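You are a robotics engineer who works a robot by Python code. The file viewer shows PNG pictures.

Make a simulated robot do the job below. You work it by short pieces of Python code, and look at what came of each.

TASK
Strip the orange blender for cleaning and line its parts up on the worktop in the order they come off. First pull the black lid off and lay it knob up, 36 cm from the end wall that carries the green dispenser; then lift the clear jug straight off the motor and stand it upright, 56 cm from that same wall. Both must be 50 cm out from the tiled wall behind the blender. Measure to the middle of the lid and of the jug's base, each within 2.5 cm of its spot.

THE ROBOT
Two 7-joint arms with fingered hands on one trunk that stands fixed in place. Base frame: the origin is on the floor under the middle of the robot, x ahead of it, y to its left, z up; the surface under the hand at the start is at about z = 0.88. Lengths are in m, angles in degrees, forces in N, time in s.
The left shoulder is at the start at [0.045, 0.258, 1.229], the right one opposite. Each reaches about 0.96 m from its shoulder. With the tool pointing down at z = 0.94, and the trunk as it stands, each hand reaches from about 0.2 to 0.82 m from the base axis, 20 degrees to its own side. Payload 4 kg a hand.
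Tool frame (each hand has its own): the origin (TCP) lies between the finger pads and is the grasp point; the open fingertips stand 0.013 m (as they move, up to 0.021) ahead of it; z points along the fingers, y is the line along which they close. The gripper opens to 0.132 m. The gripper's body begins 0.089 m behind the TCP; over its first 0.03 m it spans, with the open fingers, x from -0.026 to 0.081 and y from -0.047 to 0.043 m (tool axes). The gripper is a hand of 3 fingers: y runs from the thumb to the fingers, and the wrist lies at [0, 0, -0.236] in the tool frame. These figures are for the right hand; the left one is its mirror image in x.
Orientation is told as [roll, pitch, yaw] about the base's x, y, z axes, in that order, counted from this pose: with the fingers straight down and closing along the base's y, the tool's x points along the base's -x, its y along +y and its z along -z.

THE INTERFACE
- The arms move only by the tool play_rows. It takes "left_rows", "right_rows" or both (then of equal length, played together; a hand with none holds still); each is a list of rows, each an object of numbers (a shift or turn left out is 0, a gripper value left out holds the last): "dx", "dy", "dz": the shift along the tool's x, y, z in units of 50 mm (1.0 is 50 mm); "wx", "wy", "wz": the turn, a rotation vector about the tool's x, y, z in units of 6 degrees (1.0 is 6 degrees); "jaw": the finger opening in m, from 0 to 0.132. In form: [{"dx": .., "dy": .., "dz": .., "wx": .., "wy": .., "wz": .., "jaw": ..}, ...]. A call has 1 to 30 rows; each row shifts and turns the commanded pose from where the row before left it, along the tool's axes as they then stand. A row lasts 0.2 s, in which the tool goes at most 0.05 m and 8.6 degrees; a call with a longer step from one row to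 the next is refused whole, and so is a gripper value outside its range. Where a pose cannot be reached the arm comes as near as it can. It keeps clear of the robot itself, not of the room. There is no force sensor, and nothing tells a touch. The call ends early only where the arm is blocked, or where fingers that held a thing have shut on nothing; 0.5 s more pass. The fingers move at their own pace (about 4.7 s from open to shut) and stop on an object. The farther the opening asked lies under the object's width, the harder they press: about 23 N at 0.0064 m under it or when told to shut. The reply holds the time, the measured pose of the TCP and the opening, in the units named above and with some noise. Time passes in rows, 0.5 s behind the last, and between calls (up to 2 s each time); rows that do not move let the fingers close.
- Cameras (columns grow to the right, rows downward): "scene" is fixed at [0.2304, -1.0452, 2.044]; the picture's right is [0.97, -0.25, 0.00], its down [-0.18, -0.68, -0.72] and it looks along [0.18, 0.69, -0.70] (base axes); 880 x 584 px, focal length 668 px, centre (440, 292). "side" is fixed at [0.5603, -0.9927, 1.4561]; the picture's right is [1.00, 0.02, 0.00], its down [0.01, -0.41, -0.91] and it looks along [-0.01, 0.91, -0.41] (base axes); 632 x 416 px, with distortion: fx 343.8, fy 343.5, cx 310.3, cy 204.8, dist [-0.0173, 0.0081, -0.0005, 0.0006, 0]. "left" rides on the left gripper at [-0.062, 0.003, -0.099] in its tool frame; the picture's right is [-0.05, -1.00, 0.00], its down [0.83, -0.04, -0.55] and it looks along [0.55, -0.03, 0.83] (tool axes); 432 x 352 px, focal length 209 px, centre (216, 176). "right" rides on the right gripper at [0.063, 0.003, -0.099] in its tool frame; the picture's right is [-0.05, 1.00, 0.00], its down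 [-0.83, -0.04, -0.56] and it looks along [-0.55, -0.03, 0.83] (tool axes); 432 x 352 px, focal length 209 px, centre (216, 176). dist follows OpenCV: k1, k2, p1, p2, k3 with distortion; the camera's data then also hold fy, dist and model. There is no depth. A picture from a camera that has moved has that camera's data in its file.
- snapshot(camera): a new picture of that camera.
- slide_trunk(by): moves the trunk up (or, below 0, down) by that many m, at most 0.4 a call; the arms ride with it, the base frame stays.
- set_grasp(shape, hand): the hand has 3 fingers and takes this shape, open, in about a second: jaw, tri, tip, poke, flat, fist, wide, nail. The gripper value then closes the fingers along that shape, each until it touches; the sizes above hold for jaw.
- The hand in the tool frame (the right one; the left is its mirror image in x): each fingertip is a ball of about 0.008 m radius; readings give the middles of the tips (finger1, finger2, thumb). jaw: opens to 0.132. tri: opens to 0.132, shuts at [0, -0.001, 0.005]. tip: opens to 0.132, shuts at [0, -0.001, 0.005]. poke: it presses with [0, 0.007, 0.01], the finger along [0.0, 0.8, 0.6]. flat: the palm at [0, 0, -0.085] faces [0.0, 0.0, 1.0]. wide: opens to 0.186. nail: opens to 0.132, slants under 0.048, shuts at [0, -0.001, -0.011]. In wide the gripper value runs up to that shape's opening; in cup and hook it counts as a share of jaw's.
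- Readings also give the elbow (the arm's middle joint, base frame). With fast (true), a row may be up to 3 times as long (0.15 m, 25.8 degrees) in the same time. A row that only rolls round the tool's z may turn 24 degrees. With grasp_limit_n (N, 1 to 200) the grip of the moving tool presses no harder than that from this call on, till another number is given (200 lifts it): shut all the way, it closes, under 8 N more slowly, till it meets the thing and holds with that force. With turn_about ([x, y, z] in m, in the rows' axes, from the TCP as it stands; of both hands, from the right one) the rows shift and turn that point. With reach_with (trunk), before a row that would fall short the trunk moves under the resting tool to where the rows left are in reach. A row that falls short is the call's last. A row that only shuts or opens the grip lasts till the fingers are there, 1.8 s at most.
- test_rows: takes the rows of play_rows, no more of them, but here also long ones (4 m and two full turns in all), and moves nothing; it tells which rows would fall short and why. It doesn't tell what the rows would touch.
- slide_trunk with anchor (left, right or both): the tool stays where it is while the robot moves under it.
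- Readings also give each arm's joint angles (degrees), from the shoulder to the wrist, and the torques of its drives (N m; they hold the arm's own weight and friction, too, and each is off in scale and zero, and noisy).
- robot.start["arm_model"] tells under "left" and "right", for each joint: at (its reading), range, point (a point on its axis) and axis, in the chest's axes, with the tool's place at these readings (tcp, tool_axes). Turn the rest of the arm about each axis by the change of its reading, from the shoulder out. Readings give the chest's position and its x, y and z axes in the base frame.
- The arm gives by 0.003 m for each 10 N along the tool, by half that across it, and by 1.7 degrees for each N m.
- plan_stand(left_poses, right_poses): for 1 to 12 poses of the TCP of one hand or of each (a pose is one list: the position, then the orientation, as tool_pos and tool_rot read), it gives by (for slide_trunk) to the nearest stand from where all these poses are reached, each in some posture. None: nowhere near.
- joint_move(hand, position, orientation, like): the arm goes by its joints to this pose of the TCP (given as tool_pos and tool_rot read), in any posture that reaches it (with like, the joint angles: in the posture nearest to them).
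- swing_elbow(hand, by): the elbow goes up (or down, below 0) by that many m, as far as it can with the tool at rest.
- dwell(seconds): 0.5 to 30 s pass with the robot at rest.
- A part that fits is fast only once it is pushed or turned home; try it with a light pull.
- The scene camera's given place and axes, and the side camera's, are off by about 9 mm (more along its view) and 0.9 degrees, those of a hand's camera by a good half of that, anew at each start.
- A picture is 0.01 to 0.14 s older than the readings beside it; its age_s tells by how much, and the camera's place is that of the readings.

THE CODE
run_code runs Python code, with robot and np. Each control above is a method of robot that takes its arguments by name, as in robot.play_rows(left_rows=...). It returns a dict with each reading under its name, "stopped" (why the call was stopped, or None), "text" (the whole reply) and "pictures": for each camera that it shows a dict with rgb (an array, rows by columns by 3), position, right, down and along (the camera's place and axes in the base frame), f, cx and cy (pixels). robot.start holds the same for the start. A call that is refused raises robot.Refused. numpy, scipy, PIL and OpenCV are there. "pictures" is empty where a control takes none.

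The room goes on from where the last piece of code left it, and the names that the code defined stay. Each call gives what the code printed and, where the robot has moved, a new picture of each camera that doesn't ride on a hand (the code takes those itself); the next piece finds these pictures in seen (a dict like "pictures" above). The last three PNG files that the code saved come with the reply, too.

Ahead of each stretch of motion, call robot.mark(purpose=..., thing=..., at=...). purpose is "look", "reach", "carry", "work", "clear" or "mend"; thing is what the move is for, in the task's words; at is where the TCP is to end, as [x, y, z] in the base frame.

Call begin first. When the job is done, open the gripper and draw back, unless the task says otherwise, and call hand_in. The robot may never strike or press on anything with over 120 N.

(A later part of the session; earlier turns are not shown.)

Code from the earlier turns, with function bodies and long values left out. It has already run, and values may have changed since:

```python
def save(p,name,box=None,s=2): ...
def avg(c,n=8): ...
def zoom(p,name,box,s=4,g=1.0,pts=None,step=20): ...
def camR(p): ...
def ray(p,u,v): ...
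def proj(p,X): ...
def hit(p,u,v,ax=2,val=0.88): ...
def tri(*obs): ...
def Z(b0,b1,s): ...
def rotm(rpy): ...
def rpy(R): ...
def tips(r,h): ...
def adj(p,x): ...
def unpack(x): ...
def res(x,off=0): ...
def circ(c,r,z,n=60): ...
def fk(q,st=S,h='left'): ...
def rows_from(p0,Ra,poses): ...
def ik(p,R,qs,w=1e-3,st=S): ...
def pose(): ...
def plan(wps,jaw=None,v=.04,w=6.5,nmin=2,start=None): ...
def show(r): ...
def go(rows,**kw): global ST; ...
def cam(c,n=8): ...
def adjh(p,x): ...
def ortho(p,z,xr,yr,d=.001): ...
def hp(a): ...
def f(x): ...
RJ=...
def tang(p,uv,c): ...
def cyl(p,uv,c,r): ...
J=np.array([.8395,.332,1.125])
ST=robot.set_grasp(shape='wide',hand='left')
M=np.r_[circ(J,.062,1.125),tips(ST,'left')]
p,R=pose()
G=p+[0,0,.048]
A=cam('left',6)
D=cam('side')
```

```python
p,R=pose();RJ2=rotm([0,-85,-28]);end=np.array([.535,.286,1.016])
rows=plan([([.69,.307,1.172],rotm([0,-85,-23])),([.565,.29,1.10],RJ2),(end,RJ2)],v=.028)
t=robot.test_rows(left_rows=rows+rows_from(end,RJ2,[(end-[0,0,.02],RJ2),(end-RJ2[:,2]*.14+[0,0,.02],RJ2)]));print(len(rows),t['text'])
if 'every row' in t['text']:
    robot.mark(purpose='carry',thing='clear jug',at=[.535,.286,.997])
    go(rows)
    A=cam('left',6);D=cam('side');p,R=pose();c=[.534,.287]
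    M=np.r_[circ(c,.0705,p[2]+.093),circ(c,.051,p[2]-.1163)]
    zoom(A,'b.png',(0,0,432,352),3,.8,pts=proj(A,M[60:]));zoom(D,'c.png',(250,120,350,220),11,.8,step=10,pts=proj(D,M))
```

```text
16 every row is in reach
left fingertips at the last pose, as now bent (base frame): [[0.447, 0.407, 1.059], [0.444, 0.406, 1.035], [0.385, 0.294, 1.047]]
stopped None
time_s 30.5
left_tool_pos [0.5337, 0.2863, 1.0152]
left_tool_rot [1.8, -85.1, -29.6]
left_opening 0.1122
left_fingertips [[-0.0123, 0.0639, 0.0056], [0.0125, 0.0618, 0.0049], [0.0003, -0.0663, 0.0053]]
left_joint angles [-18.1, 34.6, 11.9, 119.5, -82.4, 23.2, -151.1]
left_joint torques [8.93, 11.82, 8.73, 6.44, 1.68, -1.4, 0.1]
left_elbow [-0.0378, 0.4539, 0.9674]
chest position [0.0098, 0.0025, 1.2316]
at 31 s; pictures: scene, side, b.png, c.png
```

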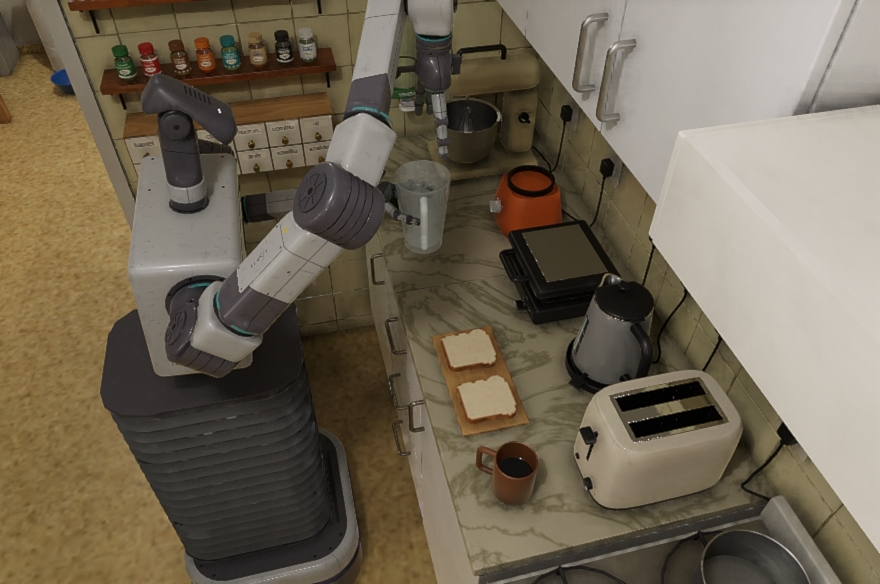

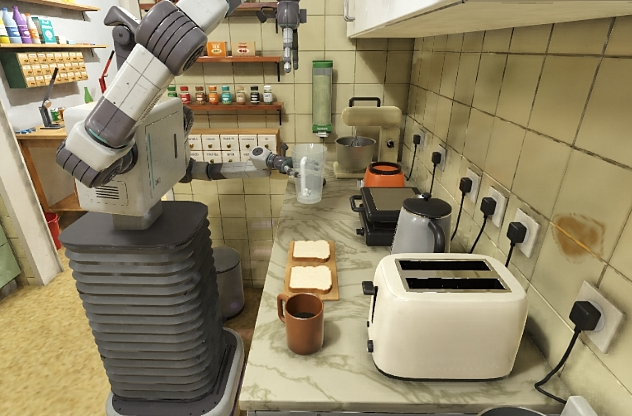

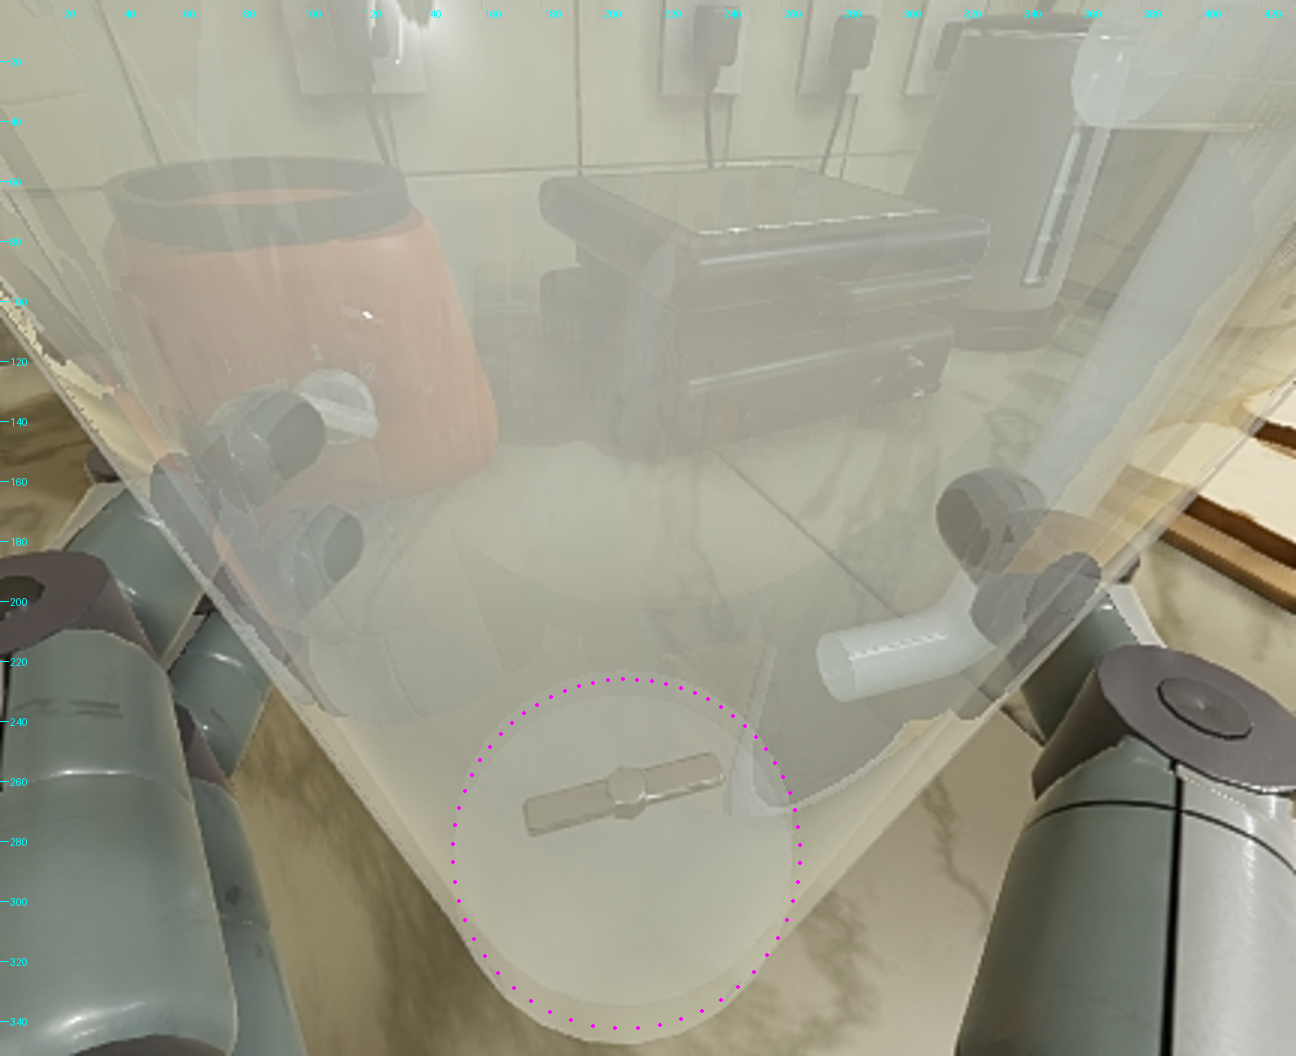

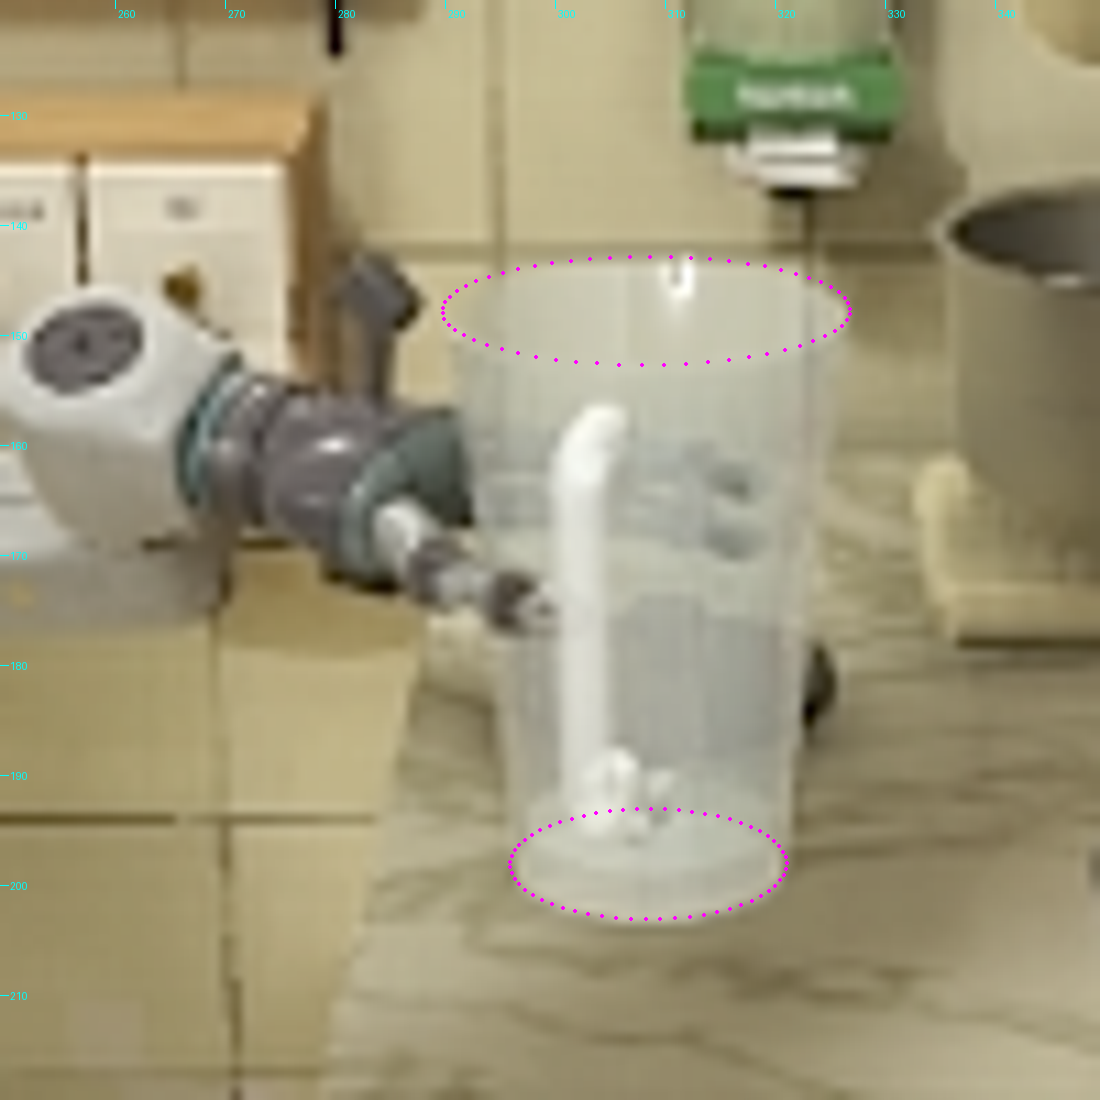

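```python
p,R=pose();G=np.array([.5345,.2863,.9955])
robot.mark(purpose='carry',thing='clear jug',at=G.tolist())
go(rows_from(p,R,[(p+(G-p)*s,R) for s in (.3,.6,.8,.92,1)]))
A=cam('left',6);D=cam('side');c=[.534,.287]
M=np.r_[circ(c,.0705,1.091),circ(c,.052,.881)]
zoom(A,'b.png',(0,0,432,352),3,.8,pts=proj(A,M[60:]));zoom(D,'c.png',(250,120,350,220),11,.8,step=10,pts=proj(D,M))
```

```text
stopped None
time_s 31.7
left_tool_pos [0.5343, 0.2882, 0.9999]
left_tool_rot [-1.7, -85.2, -26.1]
left_opening 0.1122
left_fingertips [[-0.0123, 0.0639, 0.0056], [0.0125, 0.0618, 0.0049], [0.0003, -0.0663, 0.0053]]
left_joint angles [-17.7, 31.7, 11.1, 117.5, -80.3, 24.4, -156.0]
left_joint torques [4.04, 11.39, 5.58, 3.82, 0.26, 0.28, -0.12]
left_elbow [-0.0418, 0.4444, 0.9538]
chest position [0.008, 0.0018, 1.232]
at 32 s; pictures: scene, side, b.png, c.png
```

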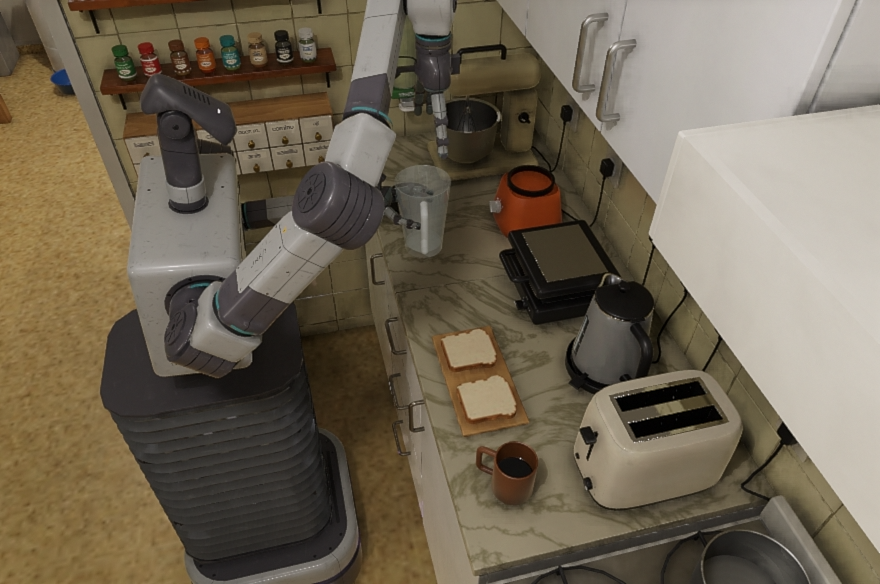

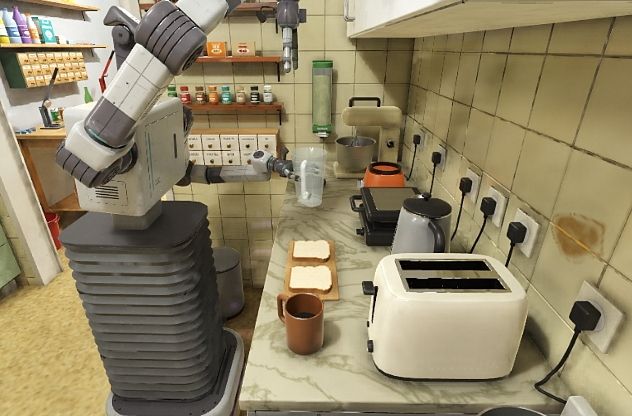

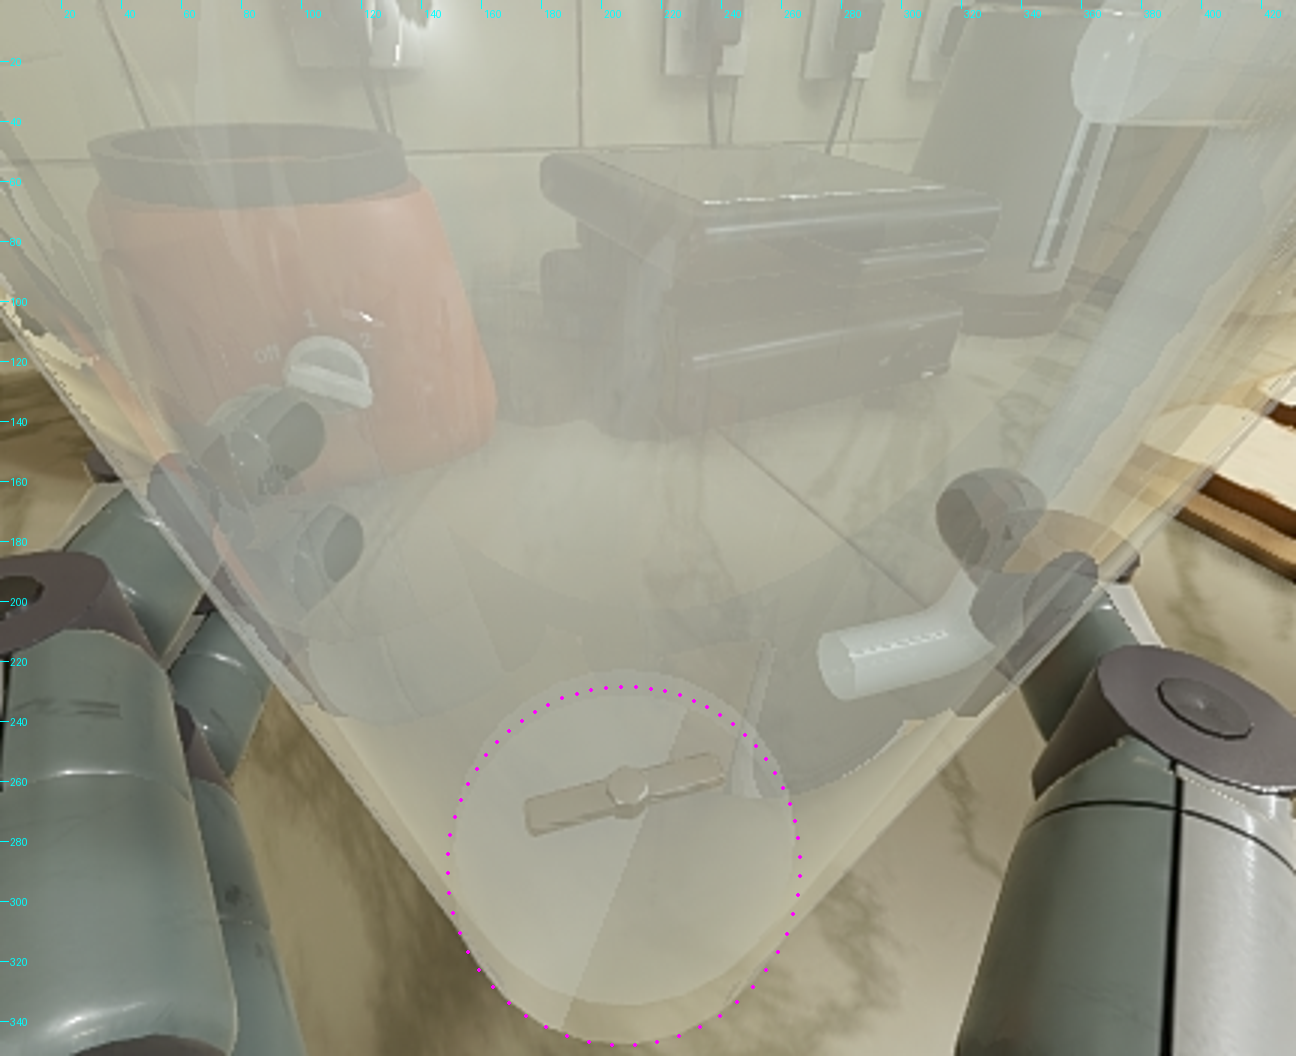

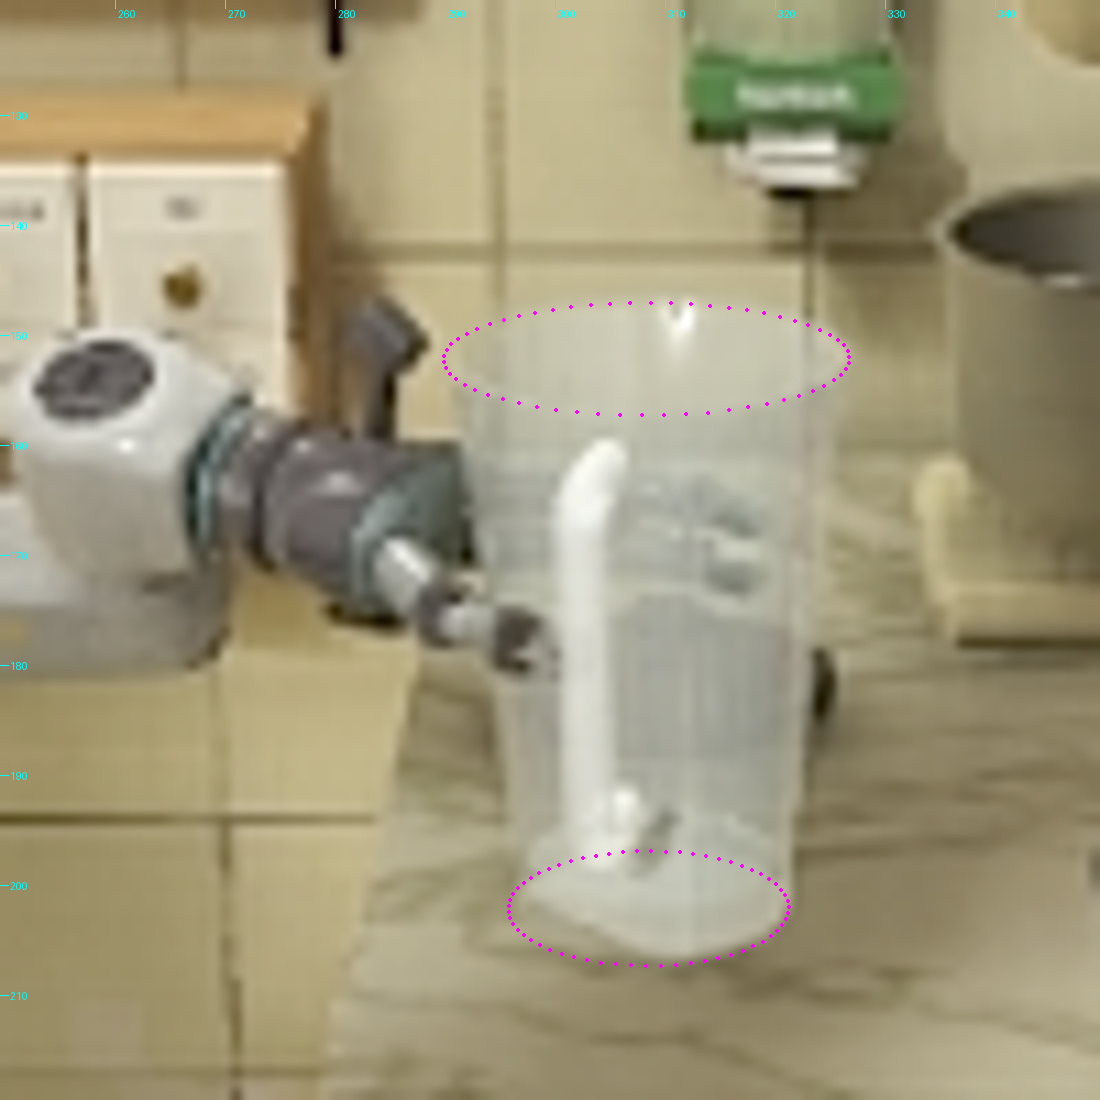

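```python
p,R=pose();back=p-R[:,2]*.135+[0,0,.015]
robot.mark(purpose='clear',thing='clear jug',at=back.tolist())
go([{'jaw':.154}])
if ST['left_opening']>.146:
    rows=plan([(back,R)],v=.03);t=robot.test_rows(left_rows=rows);print(t['text'])
    if 'every row' in t['text']: go(rows)
A=cam('left',6);D=cam('side');E=cam('scene')
M=np.r_[circ([.534,.287],.0705,1.092),circ([.534,.287],.052,.882),circ([.534,.487],.0715,.897)]
zoom(A,'a.png',(0,0,432,352),3,.8,pts=proj(A,M[60:]));zoom(D,'b.png',(250,120,350,220),10,.8,step=10,pts=proj(D,M));zoom(E,'c.png',(360,140,490,280),8,.6,step=10,pts=proj(E,M))
```

```text
stopped None
time_s 34.2
left_tool_pos [0.5343, 0.2869, 0.9958]
left_tool_rot [0.1, -85.2, -28.2]
left_opening 0.1531
left_fingertips [[-0.0118, 0.0851, -0.0012], [0.0115, 0.0851, 0.0], [0.0, -0.0862, -0.0032]]
left_joint angles [-17.6, 31.3, 10.9, 117.2, -80.2, 24.5, -156.9]
left_joint torques [5.57, 10.13, 7.26, 4.46, 1.0, -0.33, 0.0]
left_elbow [-0.0429, 0.4402, 0.9538]
chest position [0.0084, 0.0018, 1.2318]
every row is in reach
left fingertips at the last pose, as now bent (base frame): [[0.456, 0.427, 1.039], [0.454, 0.428, 1.015], [0.374, 0.277, 1.027]]
stopped None
time_s 35.9
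left_tool_pos [0.4171, 0.3512, 1.0262]
left_tool_rot [0.4, -85.1, -28.4]
left_opening 0.1531
left_fingertips [[-0.0118, 0.0851, -0.0012], [0.0115, 0.0851, 0.0], [0.0, -0.0862, -0.0032]]
left_joint angles [-38.5, 19.7, 32.6, 129.0, -66.7, 39.3, -168.3]
left_joint torques [-2.21, 8.24, 6.47, 4.08, 1.13, -0.13, -0.01]
left_elbow [-0.1592, 0.3891, 0.9863]
chest position [0.0075, 0.0017, 1.2318]
at 36 s; pictures: scene, side, a.png, b.png, c.png
```

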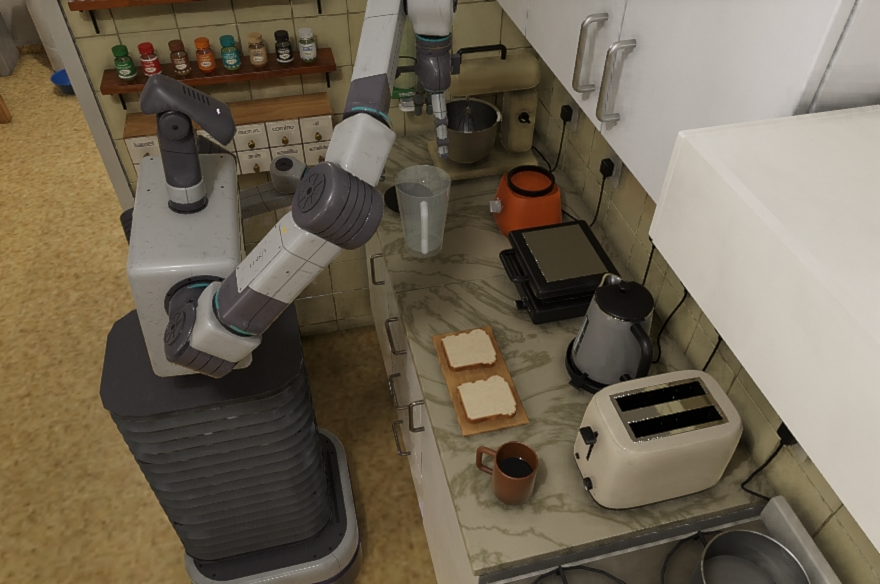

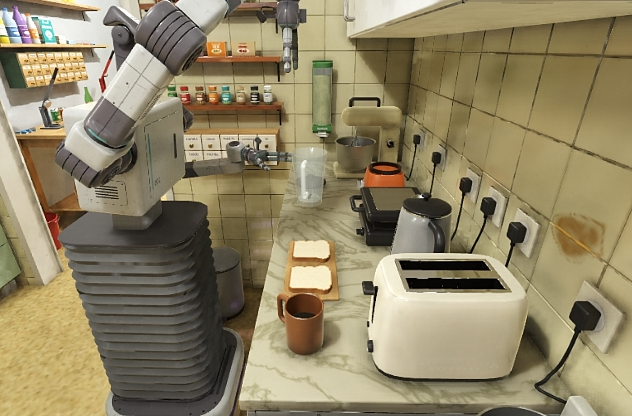

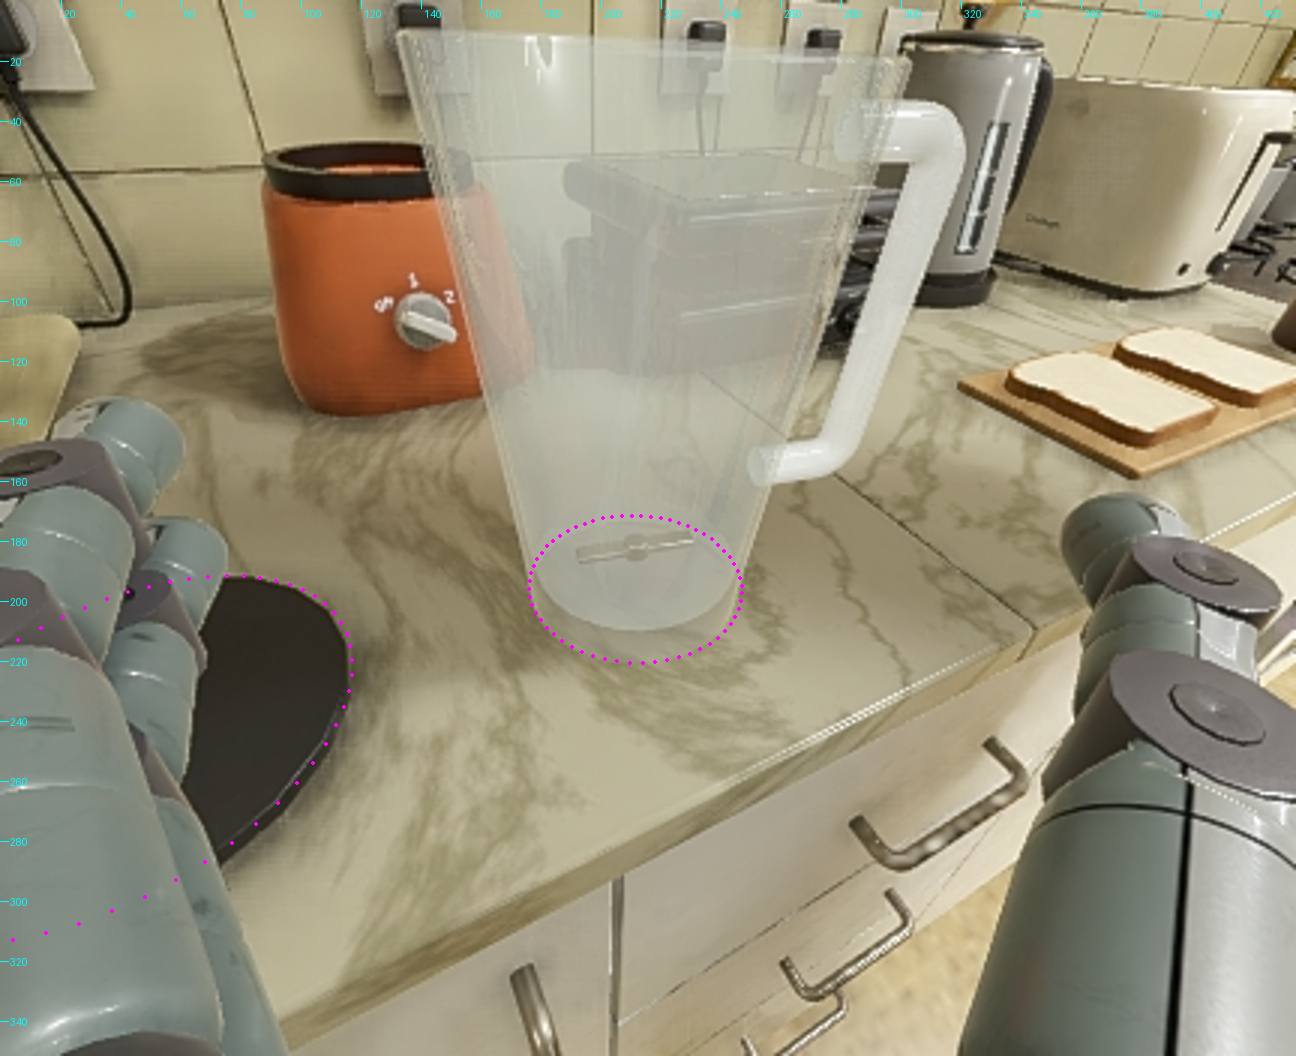

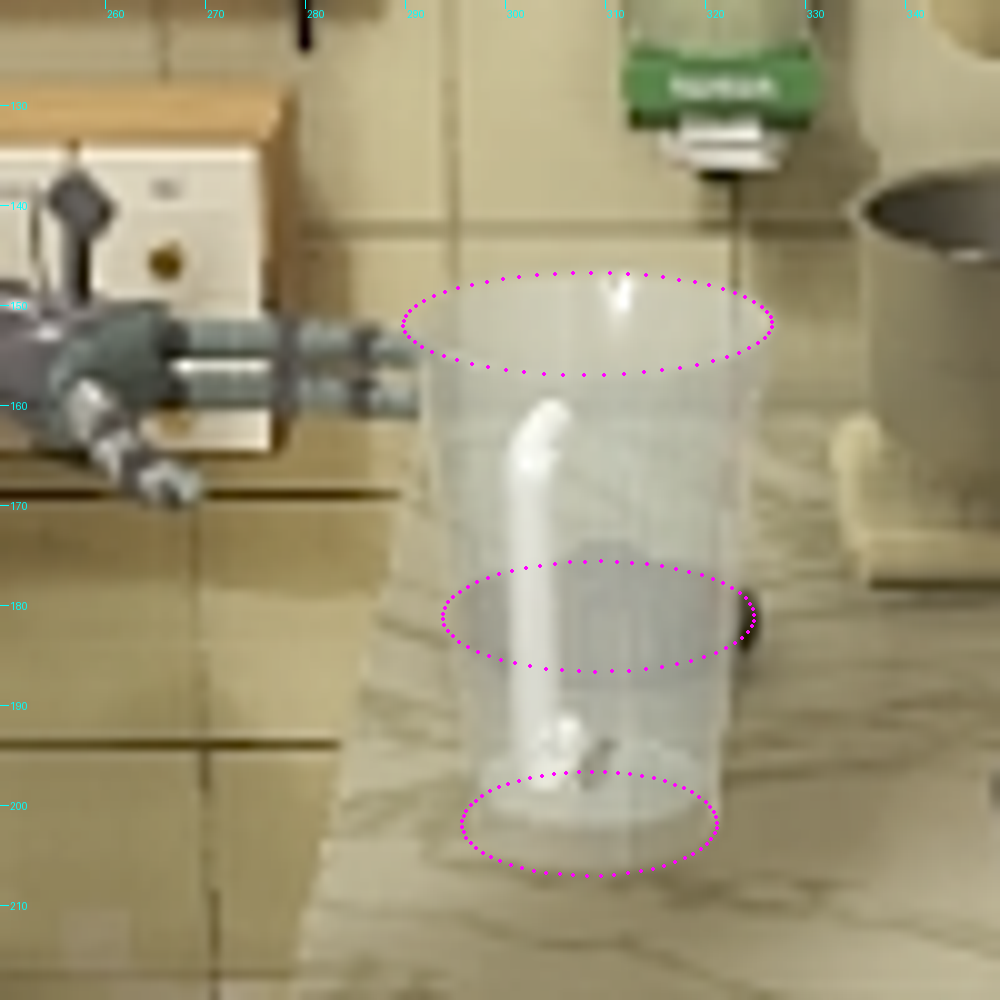

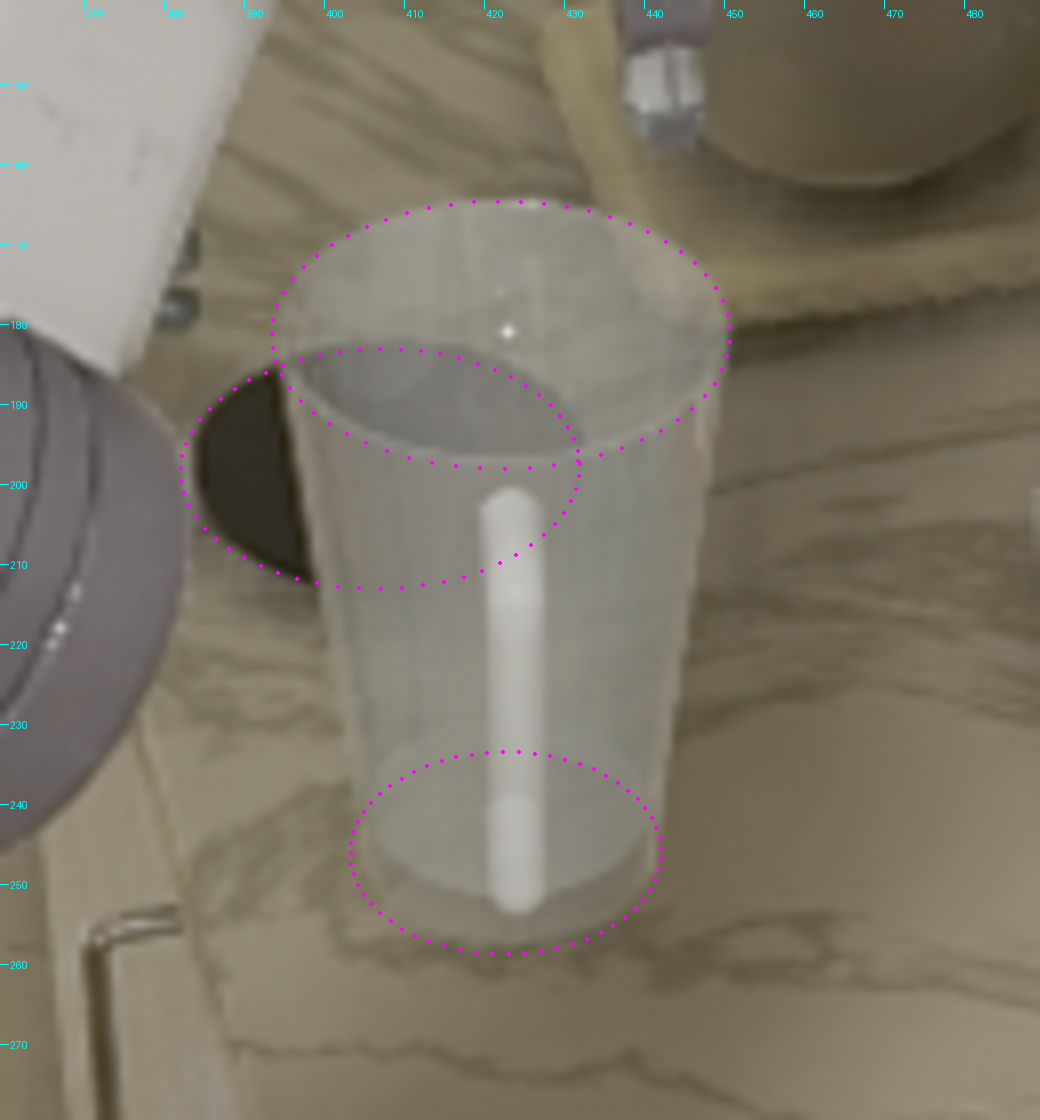

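Request:
hand_in()

```text
Handed in.
```

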